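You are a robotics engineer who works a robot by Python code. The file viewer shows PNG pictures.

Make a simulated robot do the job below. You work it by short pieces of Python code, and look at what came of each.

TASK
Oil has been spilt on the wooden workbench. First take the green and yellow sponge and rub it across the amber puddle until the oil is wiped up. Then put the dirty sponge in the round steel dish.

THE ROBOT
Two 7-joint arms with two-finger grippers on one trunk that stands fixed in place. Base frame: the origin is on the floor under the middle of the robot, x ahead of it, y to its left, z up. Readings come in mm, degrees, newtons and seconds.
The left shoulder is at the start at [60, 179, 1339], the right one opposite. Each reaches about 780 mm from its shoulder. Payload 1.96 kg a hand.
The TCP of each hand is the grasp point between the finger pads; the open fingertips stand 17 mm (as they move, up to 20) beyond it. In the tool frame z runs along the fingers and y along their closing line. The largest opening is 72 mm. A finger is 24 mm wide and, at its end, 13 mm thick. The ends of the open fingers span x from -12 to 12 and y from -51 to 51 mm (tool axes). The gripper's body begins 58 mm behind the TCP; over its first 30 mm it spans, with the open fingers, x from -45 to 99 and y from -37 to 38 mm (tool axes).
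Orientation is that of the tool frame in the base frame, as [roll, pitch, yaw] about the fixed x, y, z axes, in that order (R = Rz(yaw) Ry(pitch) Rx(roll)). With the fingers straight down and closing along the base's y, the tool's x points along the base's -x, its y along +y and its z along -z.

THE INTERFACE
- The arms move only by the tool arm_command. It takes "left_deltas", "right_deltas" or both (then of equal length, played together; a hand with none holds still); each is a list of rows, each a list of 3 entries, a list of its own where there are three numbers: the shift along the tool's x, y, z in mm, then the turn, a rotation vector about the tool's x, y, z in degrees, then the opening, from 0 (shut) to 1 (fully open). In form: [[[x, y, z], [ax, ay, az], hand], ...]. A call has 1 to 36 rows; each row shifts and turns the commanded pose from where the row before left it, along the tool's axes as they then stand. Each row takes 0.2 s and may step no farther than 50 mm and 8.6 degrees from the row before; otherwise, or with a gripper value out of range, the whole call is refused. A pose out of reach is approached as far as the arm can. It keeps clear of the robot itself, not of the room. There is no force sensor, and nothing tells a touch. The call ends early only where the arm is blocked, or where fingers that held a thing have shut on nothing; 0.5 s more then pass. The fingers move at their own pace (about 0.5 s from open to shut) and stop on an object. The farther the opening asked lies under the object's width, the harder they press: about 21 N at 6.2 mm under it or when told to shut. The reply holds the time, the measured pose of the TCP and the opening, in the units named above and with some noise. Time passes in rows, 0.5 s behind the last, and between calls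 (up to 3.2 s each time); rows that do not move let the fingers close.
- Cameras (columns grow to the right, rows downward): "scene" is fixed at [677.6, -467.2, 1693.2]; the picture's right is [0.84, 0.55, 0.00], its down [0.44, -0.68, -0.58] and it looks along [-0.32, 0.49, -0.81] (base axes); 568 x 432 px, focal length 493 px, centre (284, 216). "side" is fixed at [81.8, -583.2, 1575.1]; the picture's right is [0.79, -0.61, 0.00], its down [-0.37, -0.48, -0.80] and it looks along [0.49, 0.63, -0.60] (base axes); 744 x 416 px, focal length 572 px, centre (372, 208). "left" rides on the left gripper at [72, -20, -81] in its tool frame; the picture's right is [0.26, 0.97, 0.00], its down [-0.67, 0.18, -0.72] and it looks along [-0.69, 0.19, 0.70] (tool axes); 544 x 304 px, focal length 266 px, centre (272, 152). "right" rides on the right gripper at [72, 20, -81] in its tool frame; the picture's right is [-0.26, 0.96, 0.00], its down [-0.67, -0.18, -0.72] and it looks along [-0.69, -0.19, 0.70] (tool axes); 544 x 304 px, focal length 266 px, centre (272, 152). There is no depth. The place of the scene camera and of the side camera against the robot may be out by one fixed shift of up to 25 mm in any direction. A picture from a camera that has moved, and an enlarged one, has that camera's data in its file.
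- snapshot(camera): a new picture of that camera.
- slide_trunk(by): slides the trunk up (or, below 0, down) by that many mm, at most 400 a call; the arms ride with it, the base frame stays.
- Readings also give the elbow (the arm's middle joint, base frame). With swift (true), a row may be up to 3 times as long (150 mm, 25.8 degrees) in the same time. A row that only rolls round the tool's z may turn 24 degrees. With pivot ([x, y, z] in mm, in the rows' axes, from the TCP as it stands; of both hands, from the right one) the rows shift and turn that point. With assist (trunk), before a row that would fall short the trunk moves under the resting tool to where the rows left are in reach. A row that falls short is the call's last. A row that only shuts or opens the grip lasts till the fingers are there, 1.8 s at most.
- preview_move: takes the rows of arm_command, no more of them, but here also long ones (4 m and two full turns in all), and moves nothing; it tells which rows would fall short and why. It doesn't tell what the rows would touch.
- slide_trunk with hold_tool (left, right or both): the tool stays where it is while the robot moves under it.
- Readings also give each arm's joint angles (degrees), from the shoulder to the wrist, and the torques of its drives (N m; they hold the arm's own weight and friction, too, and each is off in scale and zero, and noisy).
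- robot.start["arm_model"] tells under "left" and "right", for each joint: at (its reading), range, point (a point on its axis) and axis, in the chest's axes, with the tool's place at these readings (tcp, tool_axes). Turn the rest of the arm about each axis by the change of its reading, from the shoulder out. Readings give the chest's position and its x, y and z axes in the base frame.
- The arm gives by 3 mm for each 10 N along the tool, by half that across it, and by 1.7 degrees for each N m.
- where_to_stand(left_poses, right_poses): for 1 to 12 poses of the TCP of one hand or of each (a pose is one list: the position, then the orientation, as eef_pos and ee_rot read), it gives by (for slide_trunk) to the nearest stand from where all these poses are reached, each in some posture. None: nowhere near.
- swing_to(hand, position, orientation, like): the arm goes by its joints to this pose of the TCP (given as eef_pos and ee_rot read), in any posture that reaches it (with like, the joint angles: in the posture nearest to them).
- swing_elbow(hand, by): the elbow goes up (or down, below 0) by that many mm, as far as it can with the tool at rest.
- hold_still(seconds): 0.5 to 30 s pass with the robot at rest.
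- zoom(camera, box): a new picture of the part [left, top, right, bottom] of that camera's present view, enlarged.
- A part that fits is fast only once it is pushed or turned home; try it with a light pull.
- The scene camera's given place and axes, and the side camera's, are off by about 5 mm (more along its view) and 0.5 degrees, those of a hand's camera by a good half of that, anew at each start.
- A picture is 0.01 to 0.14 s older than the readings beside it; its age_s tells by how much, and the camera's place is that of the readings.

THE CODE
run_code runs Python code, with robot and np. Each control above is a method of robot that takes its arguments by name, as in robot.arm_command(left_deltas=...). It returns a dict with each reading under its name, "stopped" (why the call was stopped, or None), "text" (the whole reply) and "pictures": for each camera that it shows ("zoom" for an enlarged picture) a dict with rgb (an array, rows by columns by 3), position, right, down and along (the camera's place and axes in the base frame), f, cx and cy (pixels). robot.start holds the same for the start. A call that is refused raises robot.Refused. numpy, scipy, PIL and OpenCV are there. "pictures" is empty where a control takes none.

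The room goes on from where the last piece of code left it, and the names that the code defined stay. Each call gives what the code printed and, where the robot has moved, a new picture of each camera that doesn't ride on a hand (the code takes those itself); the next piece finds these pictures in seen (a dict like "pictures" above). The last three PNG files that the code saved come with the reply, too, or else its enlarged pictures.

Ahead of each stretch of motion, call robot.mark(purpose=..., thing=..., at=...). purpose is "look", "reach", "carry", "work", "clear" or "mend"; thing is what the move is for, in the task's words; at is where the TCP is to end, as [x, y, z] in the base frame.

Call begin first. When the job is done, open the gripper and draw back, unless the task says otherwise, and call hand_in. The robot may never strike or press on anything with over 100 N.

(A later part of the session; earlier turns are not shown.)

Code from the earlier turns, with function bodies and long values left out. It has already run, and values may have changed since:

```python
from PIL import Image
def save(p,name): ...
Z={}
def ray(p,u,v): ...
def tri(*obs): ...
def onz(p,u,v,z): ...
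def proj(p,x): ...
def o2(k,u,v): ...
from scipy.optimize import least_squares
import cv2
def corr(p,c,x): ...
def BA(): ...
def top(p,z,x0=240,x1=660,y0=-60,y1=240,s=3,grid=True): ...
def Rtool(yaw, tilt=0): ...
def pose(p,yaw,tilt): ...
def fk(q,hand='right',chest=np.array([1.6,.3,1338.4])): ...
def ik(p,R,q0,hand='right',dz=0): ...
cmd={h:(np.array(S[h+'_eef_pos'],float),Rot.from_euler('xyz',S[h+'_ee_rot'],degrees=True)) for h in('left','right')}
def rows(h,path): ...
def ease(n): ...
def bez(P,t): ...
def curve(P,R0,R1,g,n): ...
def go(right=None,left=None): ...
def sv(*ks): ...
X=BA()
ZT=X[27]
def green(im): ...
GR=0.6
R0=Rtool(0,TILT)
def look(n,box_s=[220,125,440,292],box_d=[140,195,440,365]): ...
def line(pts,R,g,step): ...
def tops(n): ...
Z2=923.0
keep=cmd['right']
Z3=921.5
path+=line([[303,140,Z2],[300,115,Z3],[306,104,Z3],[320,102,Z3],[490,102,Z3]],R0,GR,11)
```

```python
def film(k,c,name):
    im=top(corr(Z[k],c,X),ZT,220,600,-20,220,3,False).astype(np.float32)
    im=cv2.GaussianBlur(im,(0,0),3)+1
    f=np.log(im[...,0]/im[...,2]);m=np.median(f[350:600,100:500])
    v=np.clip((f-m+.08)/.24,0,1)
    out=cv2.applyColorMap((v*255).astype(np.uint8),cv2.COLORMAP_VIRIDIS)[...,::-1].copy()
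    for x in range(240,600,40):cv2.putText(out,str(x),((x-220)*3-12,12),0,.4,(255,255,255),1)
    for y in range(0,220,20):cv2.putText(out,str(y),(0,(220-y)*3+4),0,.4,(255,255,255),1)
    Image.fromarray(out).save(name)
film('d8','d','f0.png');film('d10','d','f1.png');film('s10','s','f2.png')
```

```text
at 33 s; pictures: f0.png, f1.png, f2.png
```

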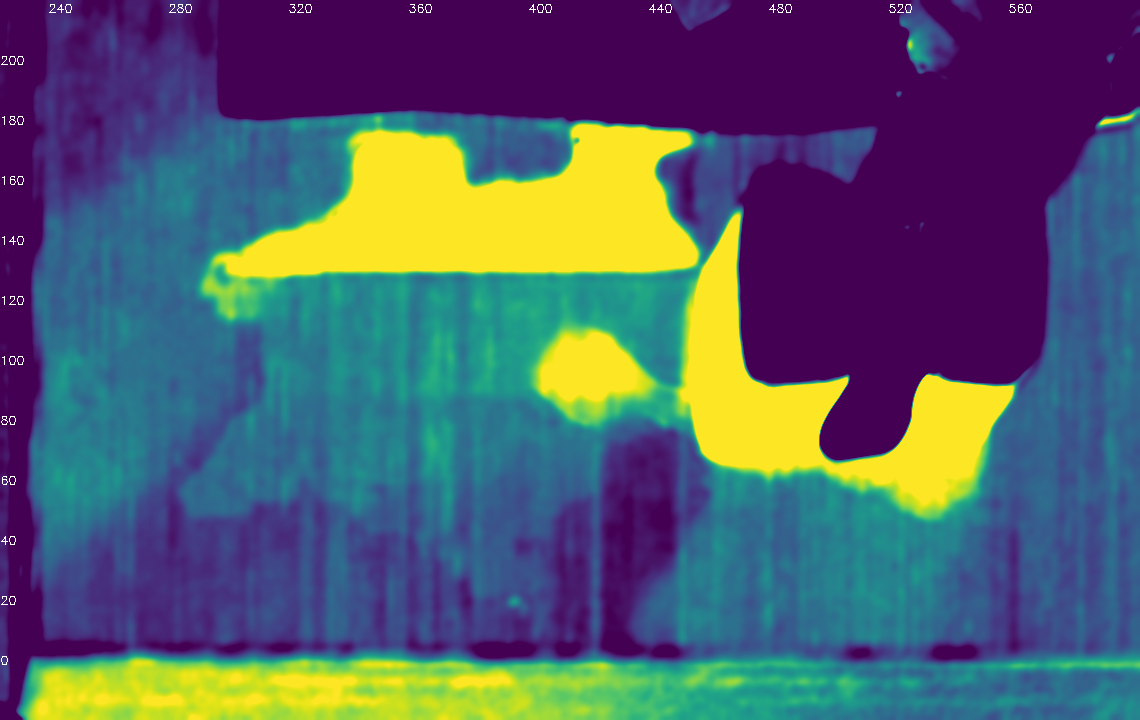

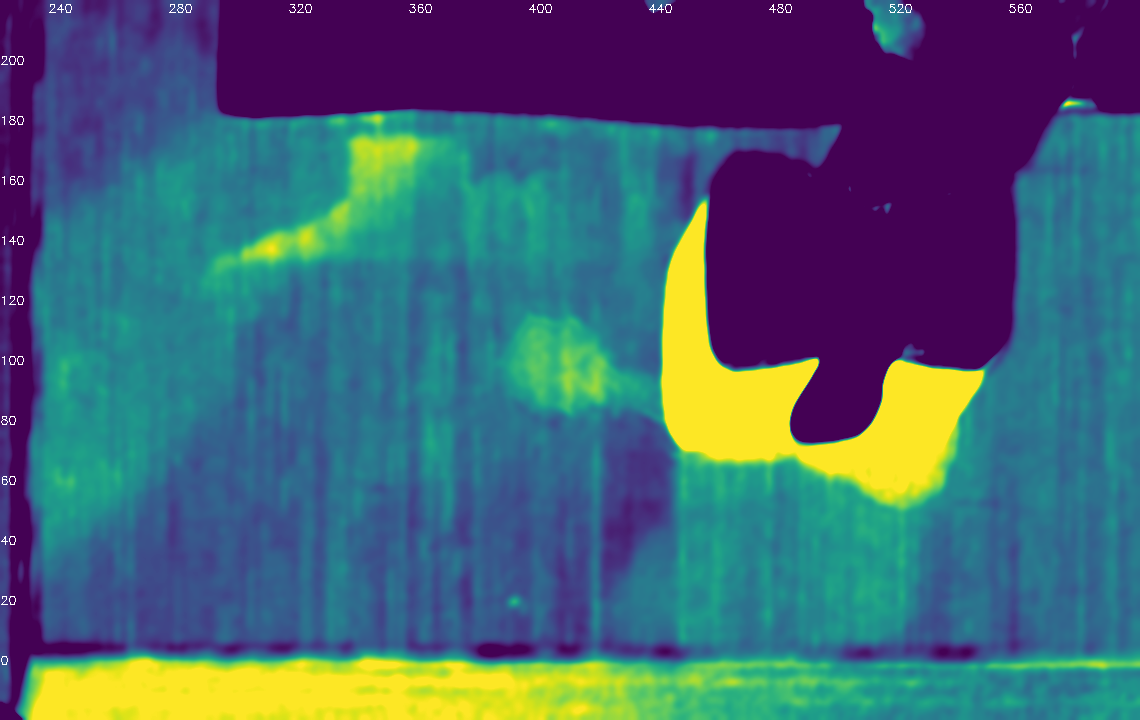

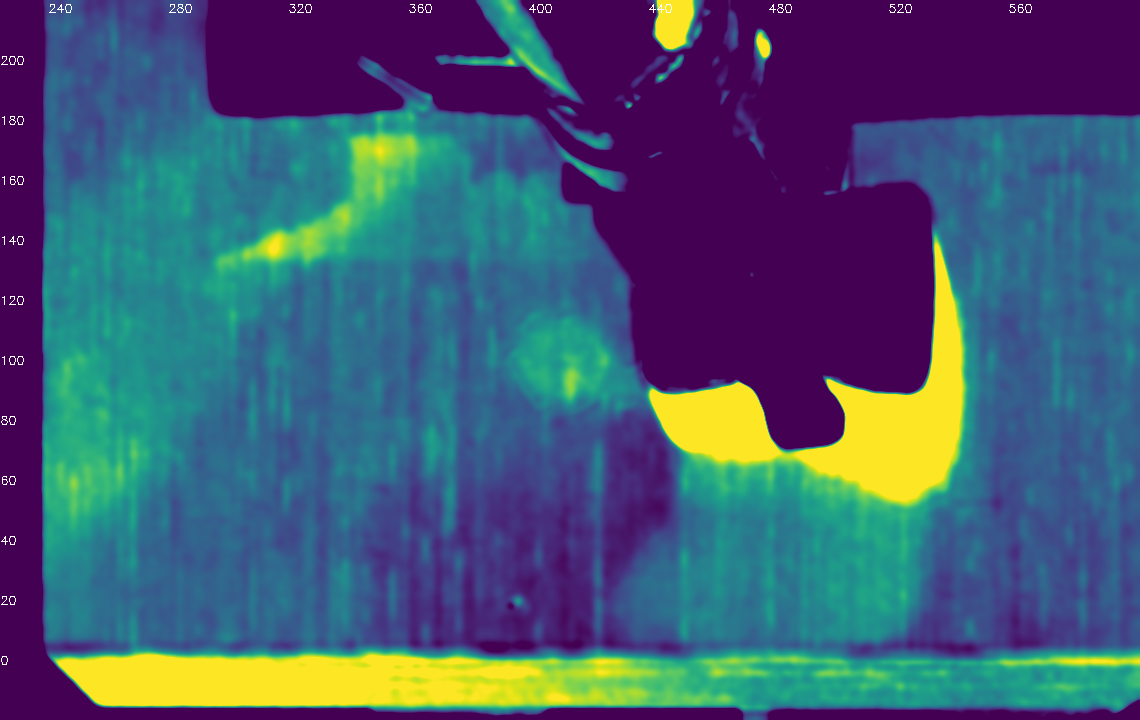

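```python
Z4=922.0
path=line([[486,132,Z4],[476,144,Z4],[460,147,Z4],[380,148.5,Z4],[300,148.5,Z3],[290,138,Z3],[292,62,Z3],[300,49,Z3],[316,45,Z3],[470,45,Z3]],R0,GR,11)
print(len(path))
robot.mark(purpose='work',thing='amber puddle of oil',at=[470,45,Z3])
pv=robot.preview_move(right_deltas=rows('right',path[:22]))['text'];print(pv)
if 'every row is in reach' in pv:
    r=go(right=path[:22])
    if not r['stopped']: r=go(right=path[22:])
    look(11);film('d11','d','f1.png')
```

```text
46
every row is in reach
time: 37.6
left_eef_pos: [348.6, 339.4, 1233.6]
left_ee_rot: [-179.9, -0.2, 180.0]
left_finger_gap: 71.9
left_joint angles: [16.6, 7.8, -13.1, 123.3, 2.2, 49.2, -31.0]
left_joint torques: [-0.71, -6.92, -0.18, -4.29, 0.06, -0.07, 0.02]
left_elbow: [125.5, 205.5, 1602.8]
right_eef_pos: [289.6, 138.4, 923.1]
right_ee_rot: [-180.0, 10.4, -179.8]
right_finger_gap: 44.4
right_joint angles: [-66.5, 69.1, -8.8, 98.1, -7.5, 8.4, 70.8]
right_joint torques: [0.78, -10.87, 0.16, -0.9, 0.05, 0.52, 0.12]
right_elbow: [171.0, 61.8, 1405.3]
right joints allow a turn about the tool's z of: [120.0, -290.0]
trunk travel left (down, up): [-884.0, 106.0]
chest position: [0.7, 3.8, 1339.5]
chest axes: [[1.0, 0.0001, -0.0011], [-0.0001, 1.0, -0.0016], [0.0011, 0.0016, 1.0]]
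stopped None cmd [290.  136.3 921.5] [180.  10. 180.]
time: 42.8
left_eef_pos: [348.7, 339.3, 1233.9]
left_ee_rot: [180.0, -0.2, 180.0]
left_finger_gap: 71.9
left_joint angles: [16.7, 7.7, -13.2, 123.4, 2.3, 49.1, -31.2]
left_joint torques: [-0.16, -6.79, -0.28, -3.99, 0.17, -0.12, -0.08]
left_elbow: [125.5, 205.5, 1602.8]
right_eef_pos: [469.1, 45.5, 924.7]
right_ee_rot: [-179.7, 10.2, -179.8]
right_finger_gap: 44.4
right_joint angles: [-29.0, 74.5, 2.3, 79.9, -24.0, 18.2, 51.6]
right_joint torques: [0.83, -13.67, 0.14, -4.1, -0.13, -0.26, 0.18]
right_elbow: [296.3, -46.4, 1377.7]
right joints allow a turn about the tool's z of: [180.0, -250.0]
trunk travel left (down, up): [-884.0, 106.0]
chest position: [2.3, 0.4, 1338.8]
chest axes: [[1.0, 0.0, -0.0014], [0.0, 1.0, -0.001], [0.0014, 0.001, 1.0]]
stopped None cmd [470.   45.  921.5] [180.  10. 180.]
at 43 s; pictures: scene, side, s11.png, d11.png, f1.png
```

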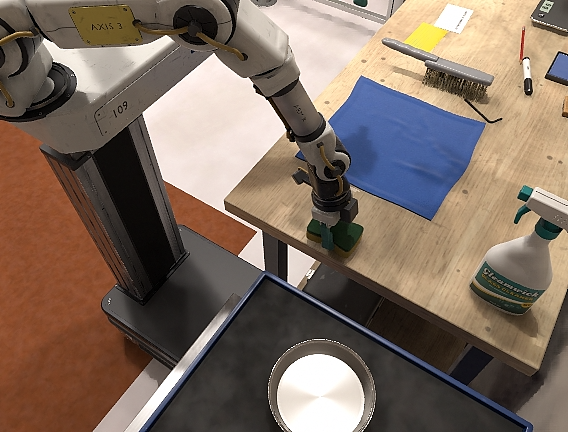

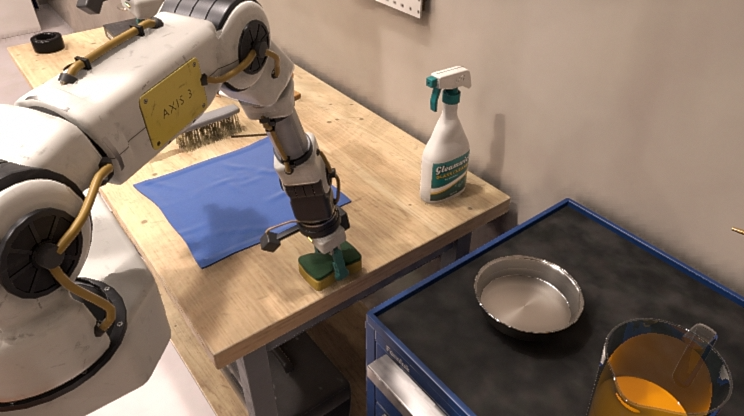

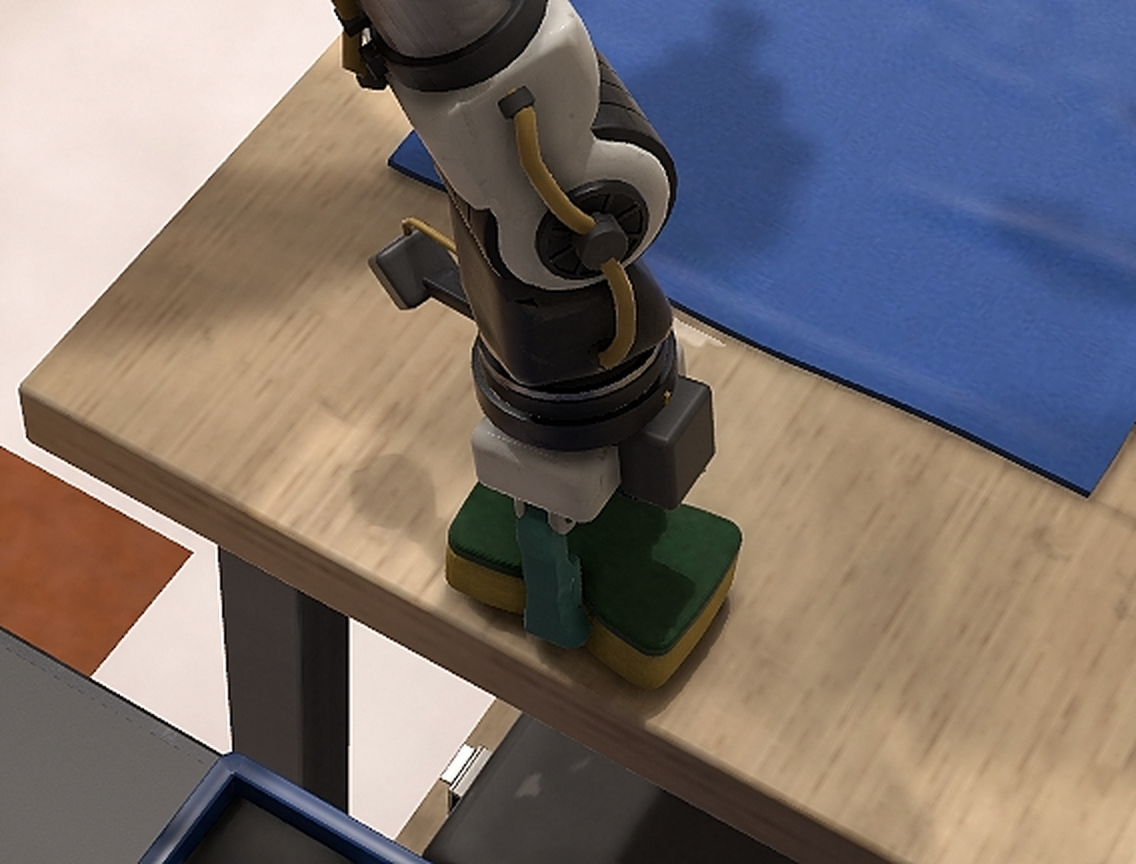

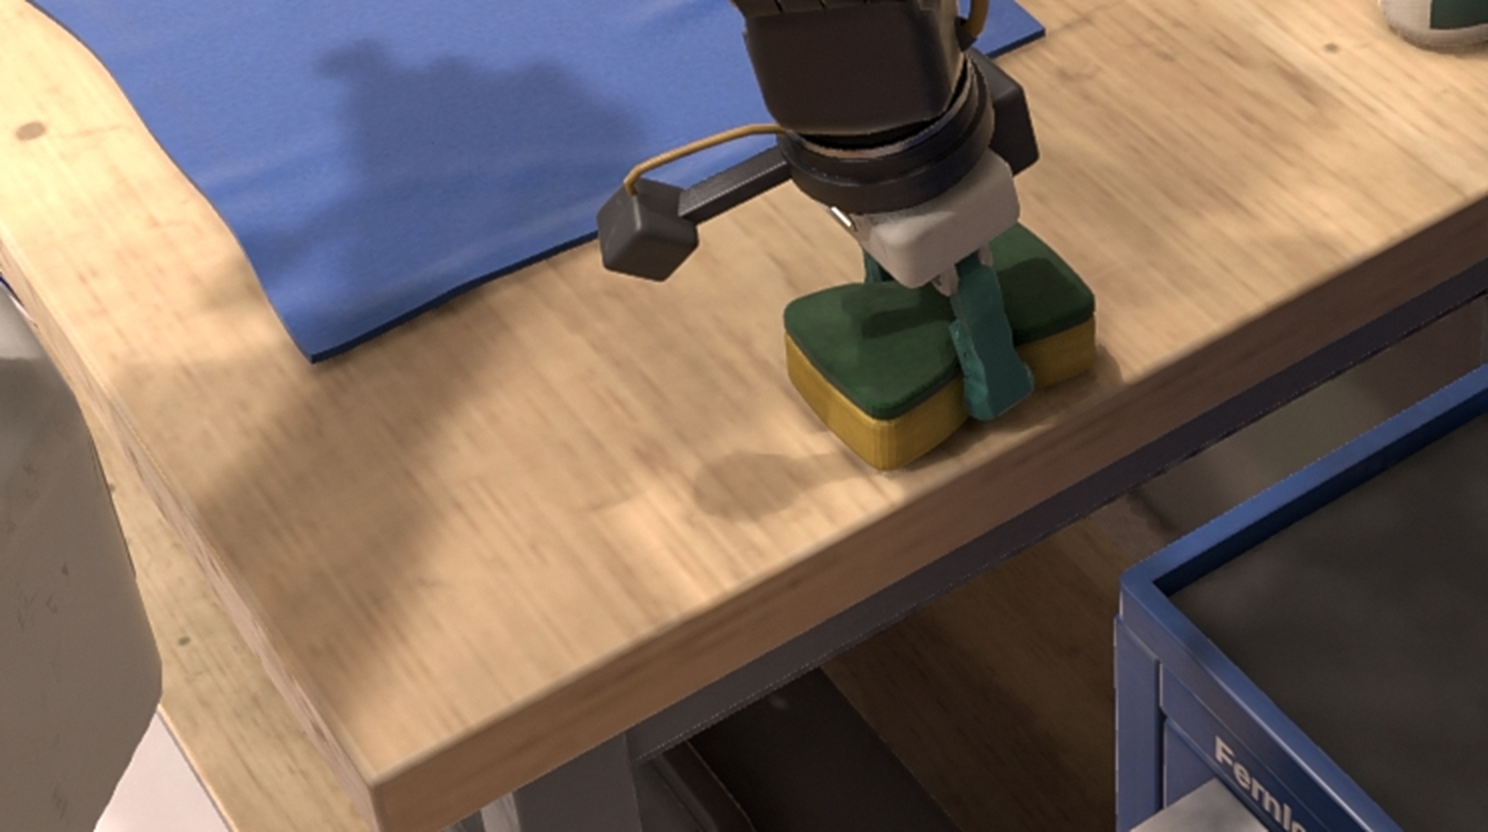

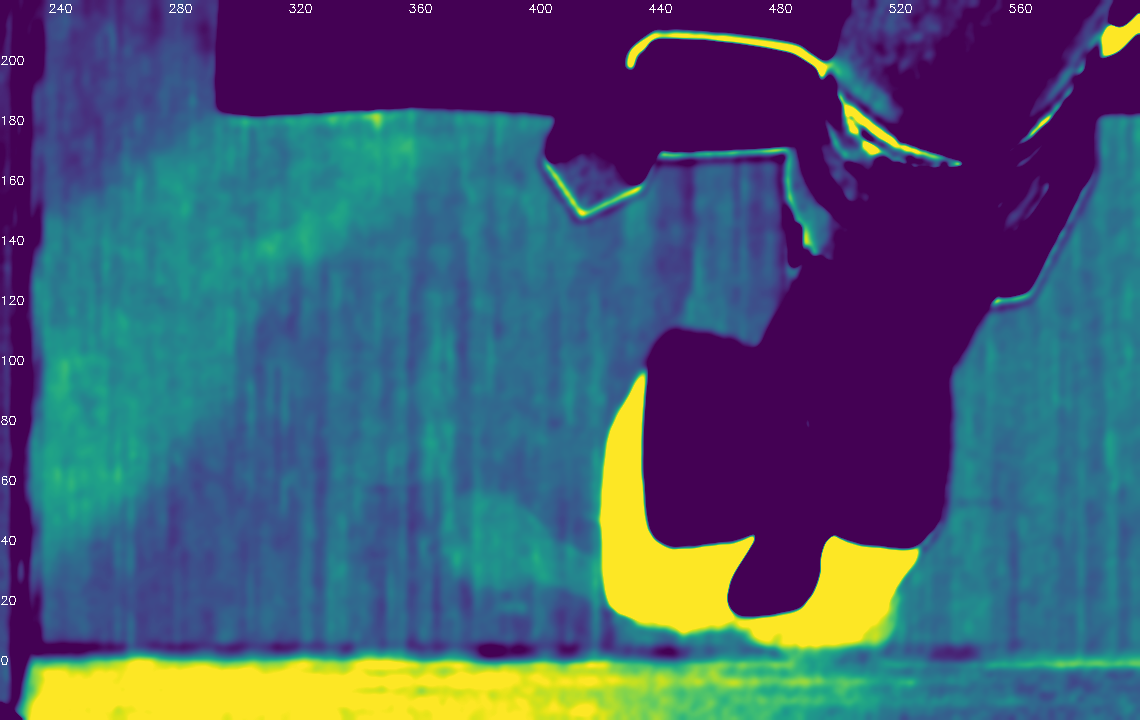

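```python
Z['g']=robot.zoom(camera='scene',box=[315,155,410,227])['pictures']['zoom']
Z['h']=robot.zoom(camera='side',box=[195,230,320,300])['pictures']['zoom']
sv('g','h')
```

```text
at 43 s; pictures: g.png, h.png
```

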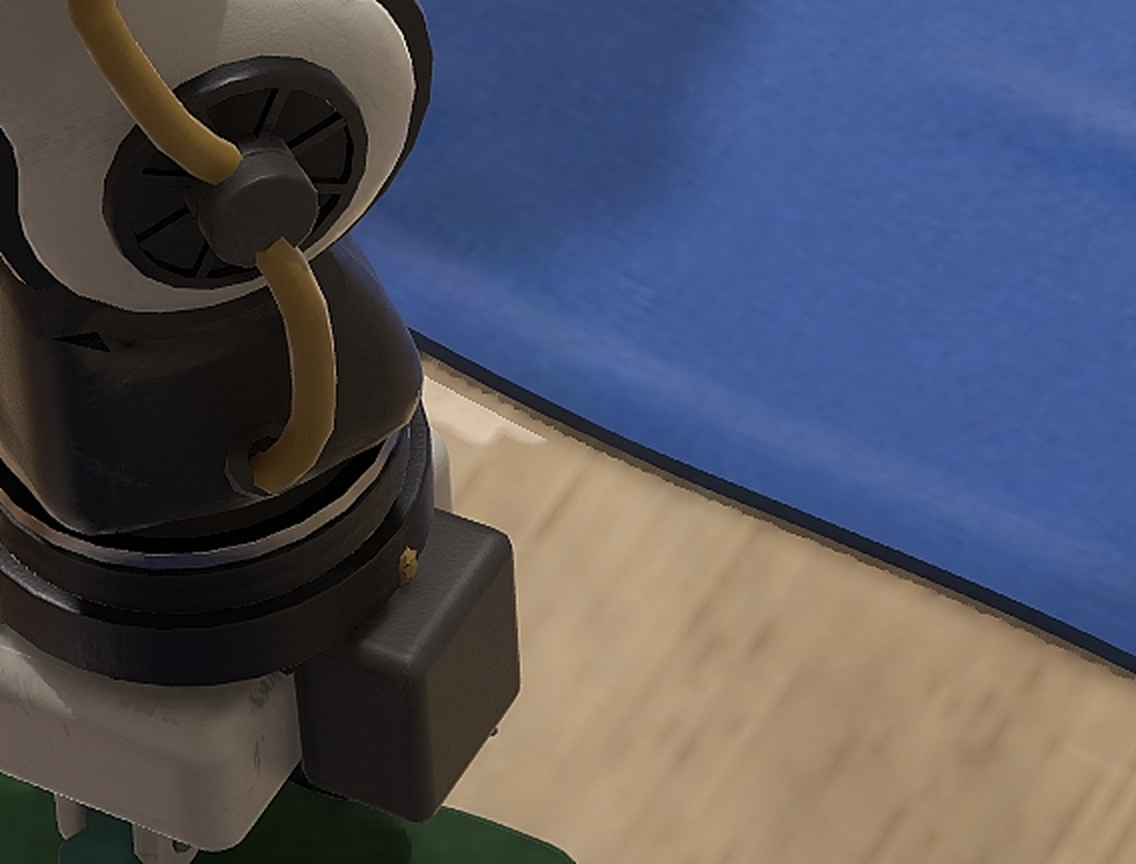

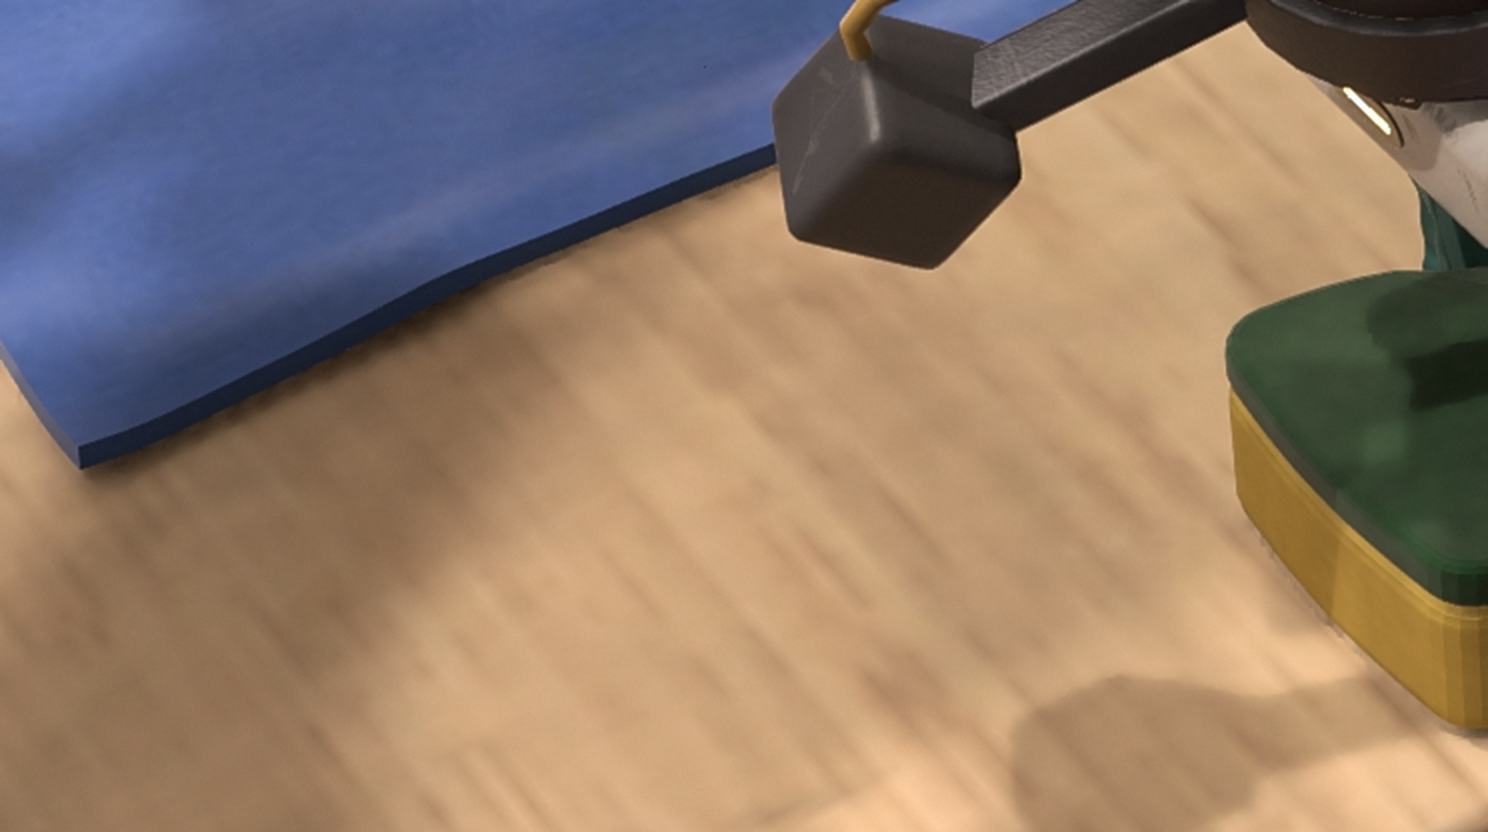

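```python
path=line([[468,74,Z3],[456,86,Z3],[440,88,Z3],[312,88,Z3],[300,98,Z3],[298,136,Z3],[308,146,Z3],[380,148.5,Z4],[460,148.5,Z4],[510,147,Z4]],R0,GR,13.5)
print(len(path))
pv=robot.preview_move(right_deltas=rows('right',path))['text'];print(pv)
robot.mark(purpose='work',thing='amber puddle of oil',at=[510,147,Z4])
if 'every row is in reach' in pv:
    r=go(right=path)
    look(12);film('d12','d','f1.png')
```

```text
35
every row is in reach
time: 50.3
left_eef_pos: [348.6, 339.3, 1233.7]
left_ee_rot: [180.0, -0.2, 180.0]
left_finger_gap: 71.9
left_joint angles: [16.7, 7.7, -13.2, 123.4, 2.3, 49.1, -31.2]
left_joint torques: [-0.38, -6.99, -0.27, -4.15, 0.05, -0.08, -0.06]
left_elbow: [124.9, 203.0, 1601.0]
right_eef_pos: [510.2, 147.6, 924.2]
right_ee_rot: [180.0, 9.8, -179.9]
right_finger_gap: 44.4
right_joint angles: [-36.7, 94.2, 3.4, 35.8, -13.5, 42.7, 45.5]
right_joint torques: [1.31, -15.68, 0.19, -5.13, -0.25, -0.41, 0.19]
right_elbow: [272.5, -18.3, 1284.4]
right joints allow a turn about the tool's z of: [140.0, -230.0]
trunk travel left (down, up): [-884.0, 106.0]
chest position: [2.2, 0.7, 1338.9]
chest axes: [[1.0, 0.0, -0.0014], [0.0, 1.0, -0.0012], [0.0014, 0.0012, 1.0]]
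stopped None cmd [510. 147. 922.] [180.  10. 180.]
at 50 s; pictures: scene, side, s12.png, d12.png, f1.png
```

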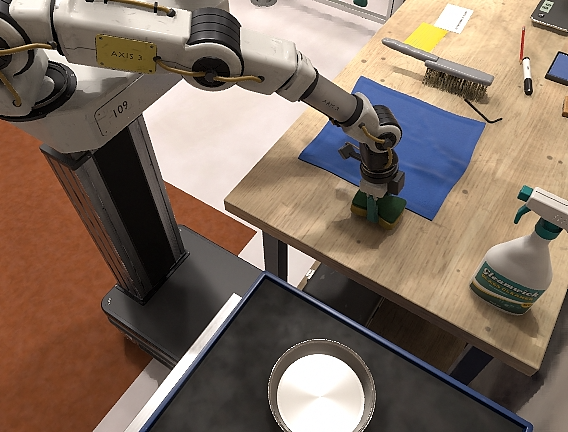

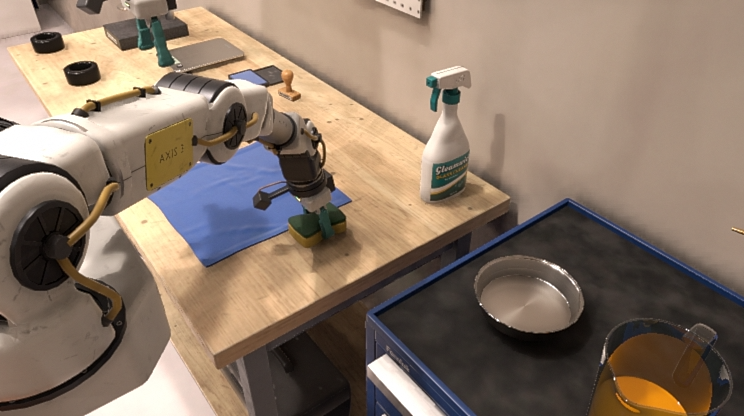

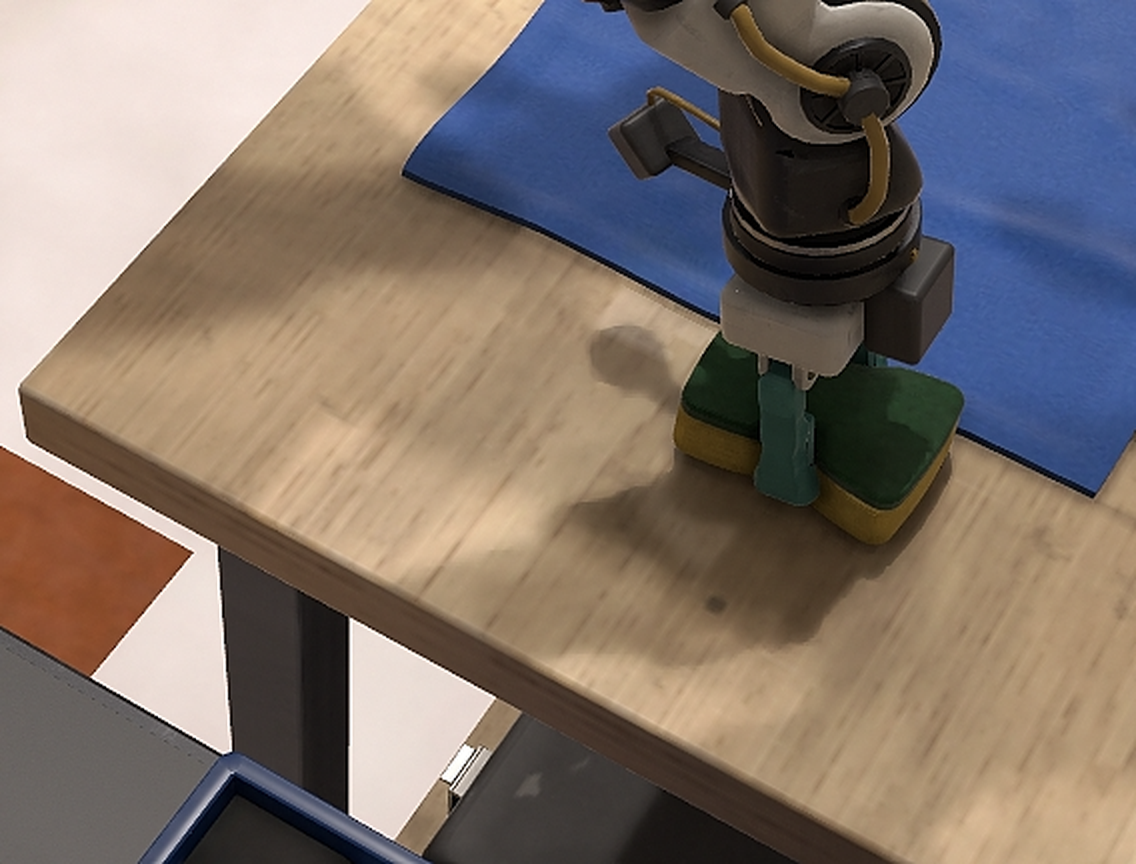

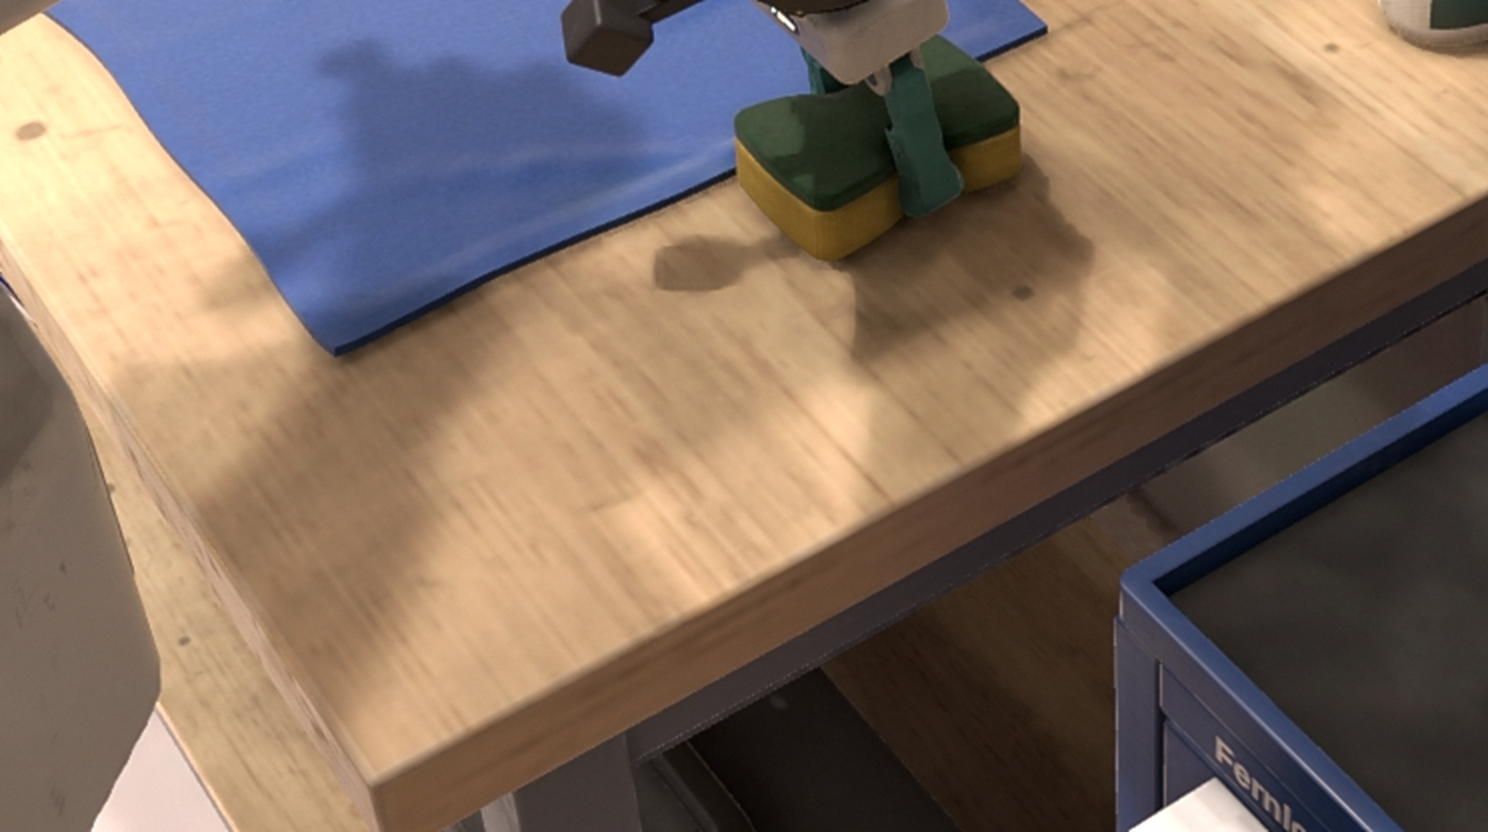

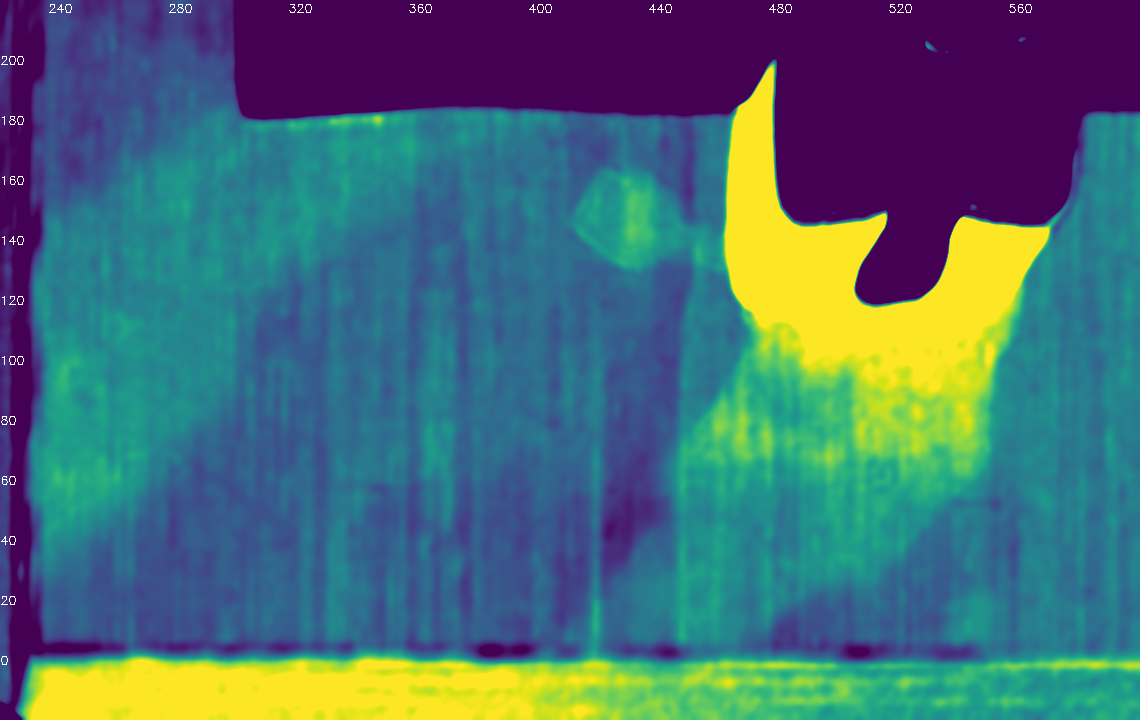

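```python
# dish rim fit
rim=[('d','d3',[(287,330),(650,85),(1186,470),(820,724),(400,555),(1000,190)]),('s','s3',[(175,560),(560,161),(989,600),(300,268),(850,275)]),('r','r3',[(248,290),(820,305),(540,526),(520,74)])]
def f(v):
    return [np.linalg.norm(onz(corr(Z[k],c,X),u/2,w/2,v[2])[:2]-v[:2])-v[3] for c,k,L in rim for u,w in L]
s=least_squares(f,[608,-248,1005,76]);print('rim',s.x.round(1),np.abs(s.fun).max().round(1))
D=np.array([608.5,-248.5,1052])
path=curve([cmd['right'][0],[495,135,1060],[540,-40,1110],[606,-246,1115],D],R0,R0,GR,20)
print([tuple(p[0].round()) for p in path]);print(max(np.linalg.norm(a[0]) for a in rows('right',path)))
pv=robot.preview_move(right_deltas=rows('right',path+[(np.array([608.5,-248.5,995]),R0,GR)]))['text'];print(pv)
if 'every row is in reach' in pv and s.x[2]<1015:
    robot.mark(purpose='carry',thing='dirty sponge to the round steel dish',at=[float(a) for a in D])
    r=go(right=path)
    look(13)
```

```text
rim [ 608.1 -248.5  999.4   74.6] 0.7
[(np.float64(510.0), np.float64(147.0), np.float64(926.0)), (np.float64(509.0), np.float64(145.0), np.float64(937.0)), (np.float64(508.0), np.float64(141.0), np.float64(954.0)), (np.float64(507.0), np.float64(132.0), np.float64(974.0)), (np.float64(509.0), np.float64(118.0), np.float64(996.0)), (np.float64(512.0), np.float64(97.0), np.float64(1018.0)), (np.float64(518.0), np.float64(68.0), np.float64(1039.0)), (np.float64(526.0), np.float64(34.0), np.float64(1057.0)), (np.float64(536.0), np.float64(-6.0), np.float64(1072.0)), (np.float64(548.0), np.float64(-49.0), np.float64(1083.0)), (np.float64(560.0), np.float64(-92.0), np.float64(1090.0)), (np.float64(572.0), np.float64(-133.0), np.float64(1093.0)), (np.float64(583.0), np.float64(-169.0), np.float64(1092.0)), (np.float64(592.0), np.float64(-199.0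), np.float64(1088.0)), (np.float64(599.0), np.float64(-221.0), np.float64(1082.0)), (np.float64(604.0), np.float64(-235.0), np.float64(1074.0)), (np.float64(607.0), np.float64(-244.0), np.float64(1066.0)), (np.float64(608.0), np.float64(-247.0), np.float64(1059.0)), (np.float64(608.0), np.float64(-248.0), np.float64(1054.0)), (np.float64(608.0), np.float64(-248.0), np.float64(1052.0))]
45.66846528214278
every row is in reach
time: 55.1
left_eef_pos: [348.2, 339.0, 1232.6]
left_ee_rot: [180.0, -0.2, 180.0]
left_finger_gap: 71.9
left_joint angles: [18.8, 7.6, -11.0, 123.5, 1.9, 49.1, -31.0]
left_joint torques: [-0.59, -7.17, -0.01, -4.27, 0.06, -0.06, -0.03]
left_elbow: [119.9, 205.5, 1601.0]
right_eef_pos: [609.7, -248.4, 1054.6]
right_ee_rot: [179.9, 9.9, -179.9]
right_finger_gap: 44.4
right_joint angles: [14.6, 66.2, 11.5, 65.4, -13.4, 39.7, -1.3]
right_joint torques: [0.59, -15.89, 1.93, -5.69, 0.02, -0.18, 0.17]
right_elbow: [310.4, -236.8, 1419.2]
right joints allow a turn about the tool's z of: [200.0, -190.0]
trunk travel left (down, up): [-884.0, 106.0]
chest position: [3.3, -0.1, 1338.6]
chest axes: [[1.0, 0.0, -0.0022], [0.0, 1.0, -0.0001], [0.0022, 0.0001, 1.0]]
stopped None cmd [ 608.5 -248.5 1052. ] [180.  10. 180.]
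at 55 s; pictures: scene, side, r13.png, s13.png, d13.png
```

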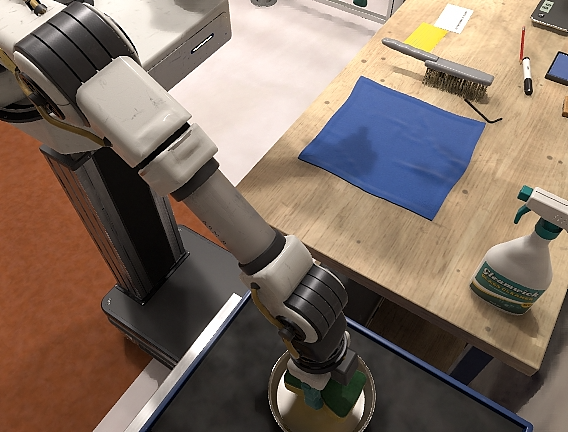

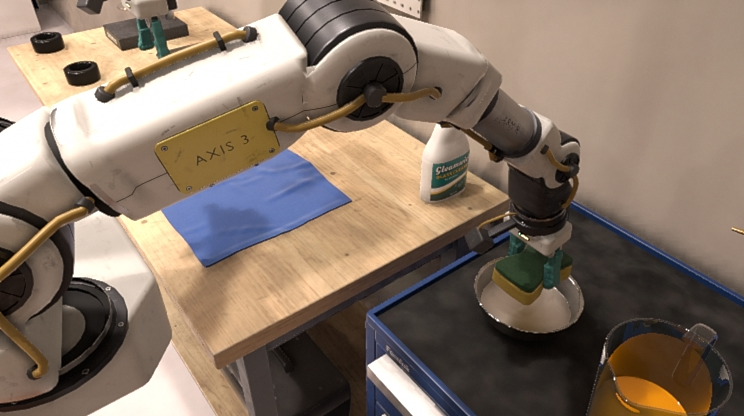

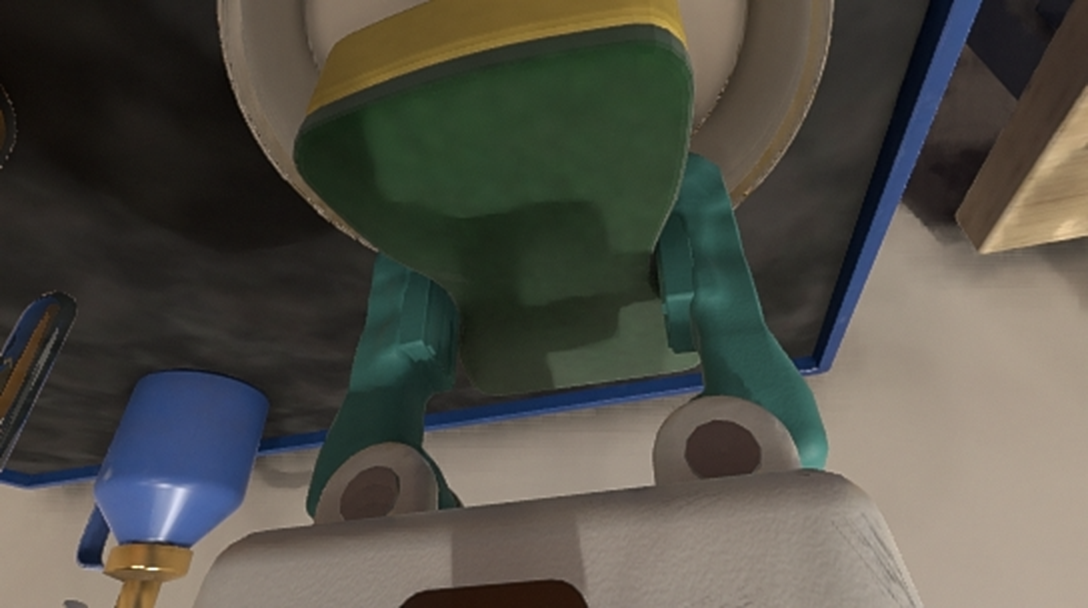

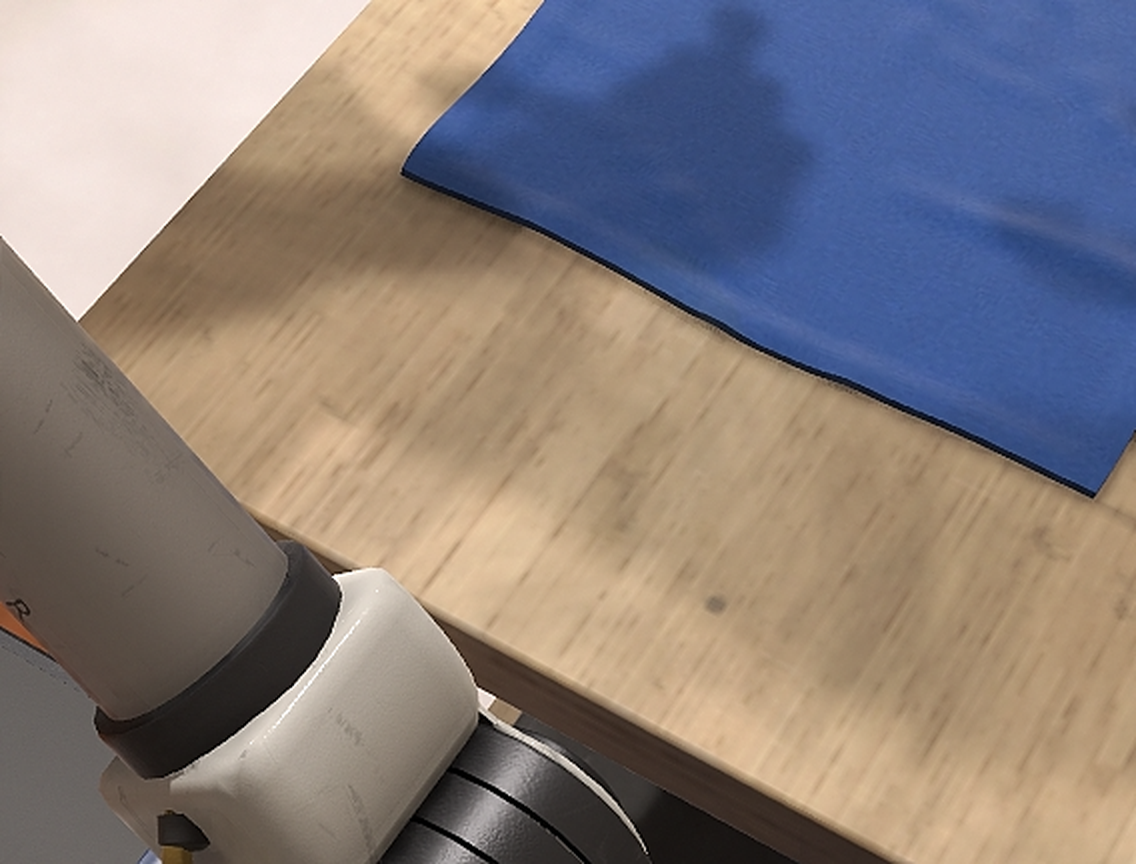

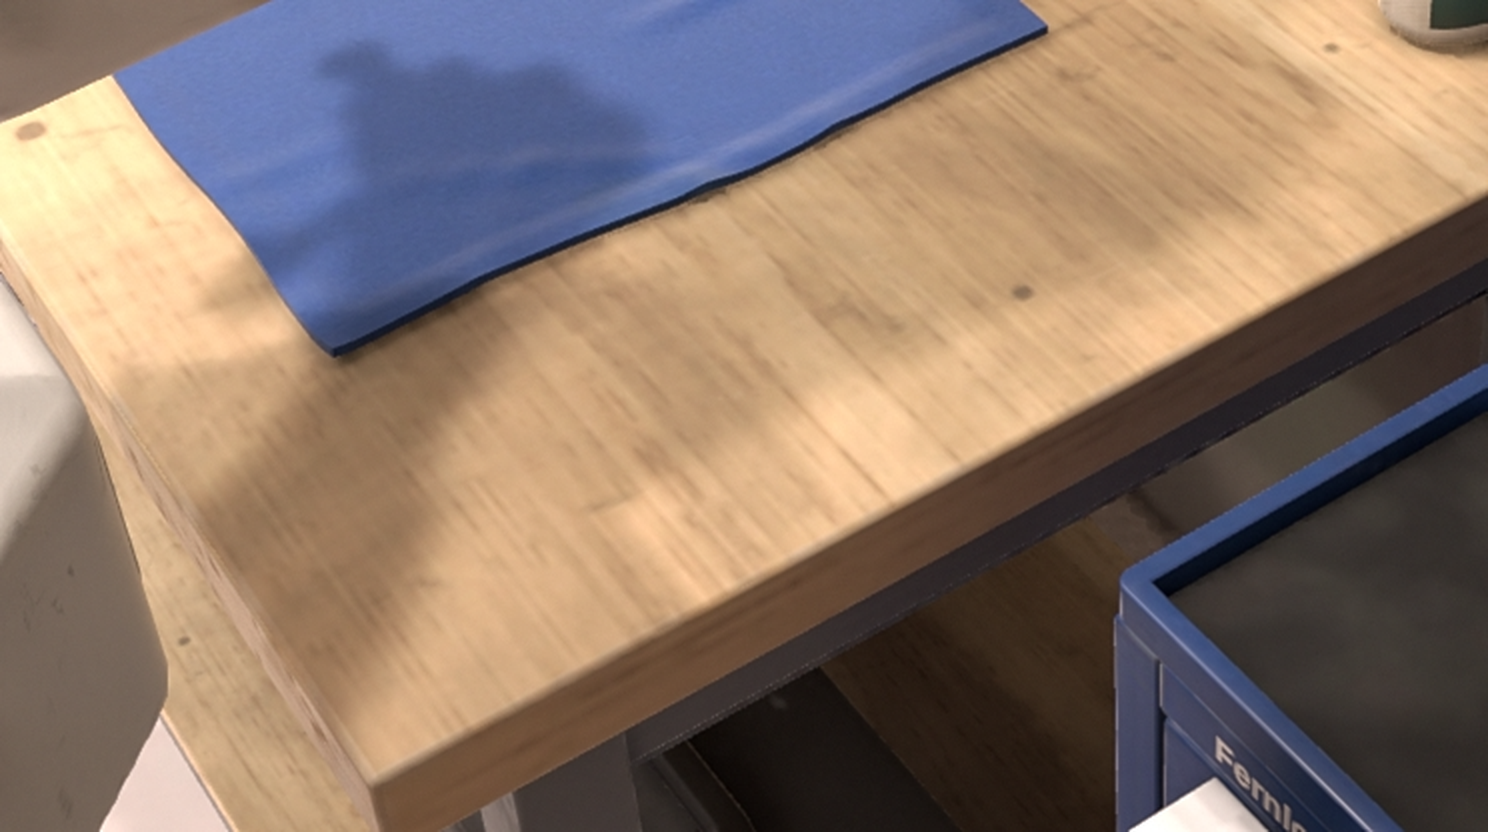

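```python
E=np.array([607.2,-248.5,995.0])
robot.mark(purpose='carry',thing='dirty sponge to the round steel dish',at=[float(a) for a in E])
r=go(right=curve([cmd['right'][0],E],R0,R0,GR,6))
if not r['stopped'] and abs(r['right_eef_pos'][2]-E[2])<6:
    F=np.array([520,-235,1160.])
    robot.mark(purpose='clear',thing='dirty sponge in the round steel dish',at=[float(a) for a in F])
    r=go(right=[(E,R0,1)]+curve([E,E+[-10,0,95],F],R0,R0,1,10))
    look(14,[245,320,395,432],[440,245,620,346])
```

```text
time: 56.7
left_eef_pos: [347.9, 339.4, 1232.5]
left_ee_rot: [180.0, -0.2, 180.0]
left_finger_gap: 71.9
left_joint angles: [18.8, 7.7, -11.0, 123.5, 1.9, 49.0, -31.0]
left_joint torques: [-0.67, -6.82, -0.1, -4.48, 0.07, 0.02, 0.01]
left_elbow: [123.4, 205.5, 1601.9]
right_eef_pos: [608.2, -249.3, 997.4]
right_ee_rot: [179.9, 10.1, -179.9]
right_finger_gap: 44.4
right_joint angles: [13.8, 75.0, 10.6, 59.8, -13.7, 36.2, -1.7]
right_joint torques: [1.04, -14.08, 1.29, -4.45, 0.0, -0.12, 0.14]
right_elbow: [323.2, -235.4, 1377.3]
right joints allow a turn about the tool's z of: [200.0, -190.0]
trunk travel left (down, up): [-884.0, 106.0]
chest position: [2.3, 1.9, 1339.7]
chest axes: [[1.0, 0.0, -0.0017], [0.0, 1.0, -0.0004], [0.0017, 0.0004, 1.0]]
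stopped None cmd [ 607.2 -248.5  995. ] [180.  10. 180.]
time: 59.9
left_eef_pos: [348.0, 339.5, 1232.7]
left_ee_rot: [180.0, -0.2, 180.0]
left_finger_gap: 71.9
left_joint angles: [18.8, 7.6, -11.0, 123.3, 1.9, 49.3, -31.0]
left_joint torques: [-0.47, -7.58, -0.23, -4.04, 0.1, -0.08, -0.06]
left_elbow: [120.8, 205.3, 1600.4]
right_eef_pos: [520.9, -234.7, 1162.1]
right_ee_rot: [179.9, 10.0, -179.9]
right_finger_gap: 71.6
right_joint angles: [20.1, 35.3, 15.4, 99.9, -12.4, 36.4, 1.1]
right_joint torques: [0.54, -11.96, 1.92, -5.6, 0.06, -0.1, 0.13]
right_elbow: [236.3, -230.7, 1539.6]
right joints allow a turn about the tool's z of: [220.0, -200.0]
trunk travel left (down, up): [-884.0, 106.0]
chest position: [1.9, 0.8, 1338.4]
chest axes: [[1.0, 0.0, -0.0017], [0.0, 1.0, -0.0002], [0.0017, 0.0002, 1.0]]
stopped None cmd [ 520. -235. 1160.] [180.  10. 180.]
at 60 s; pictures: scene, side, r14.png, s14.png, d14.png
```

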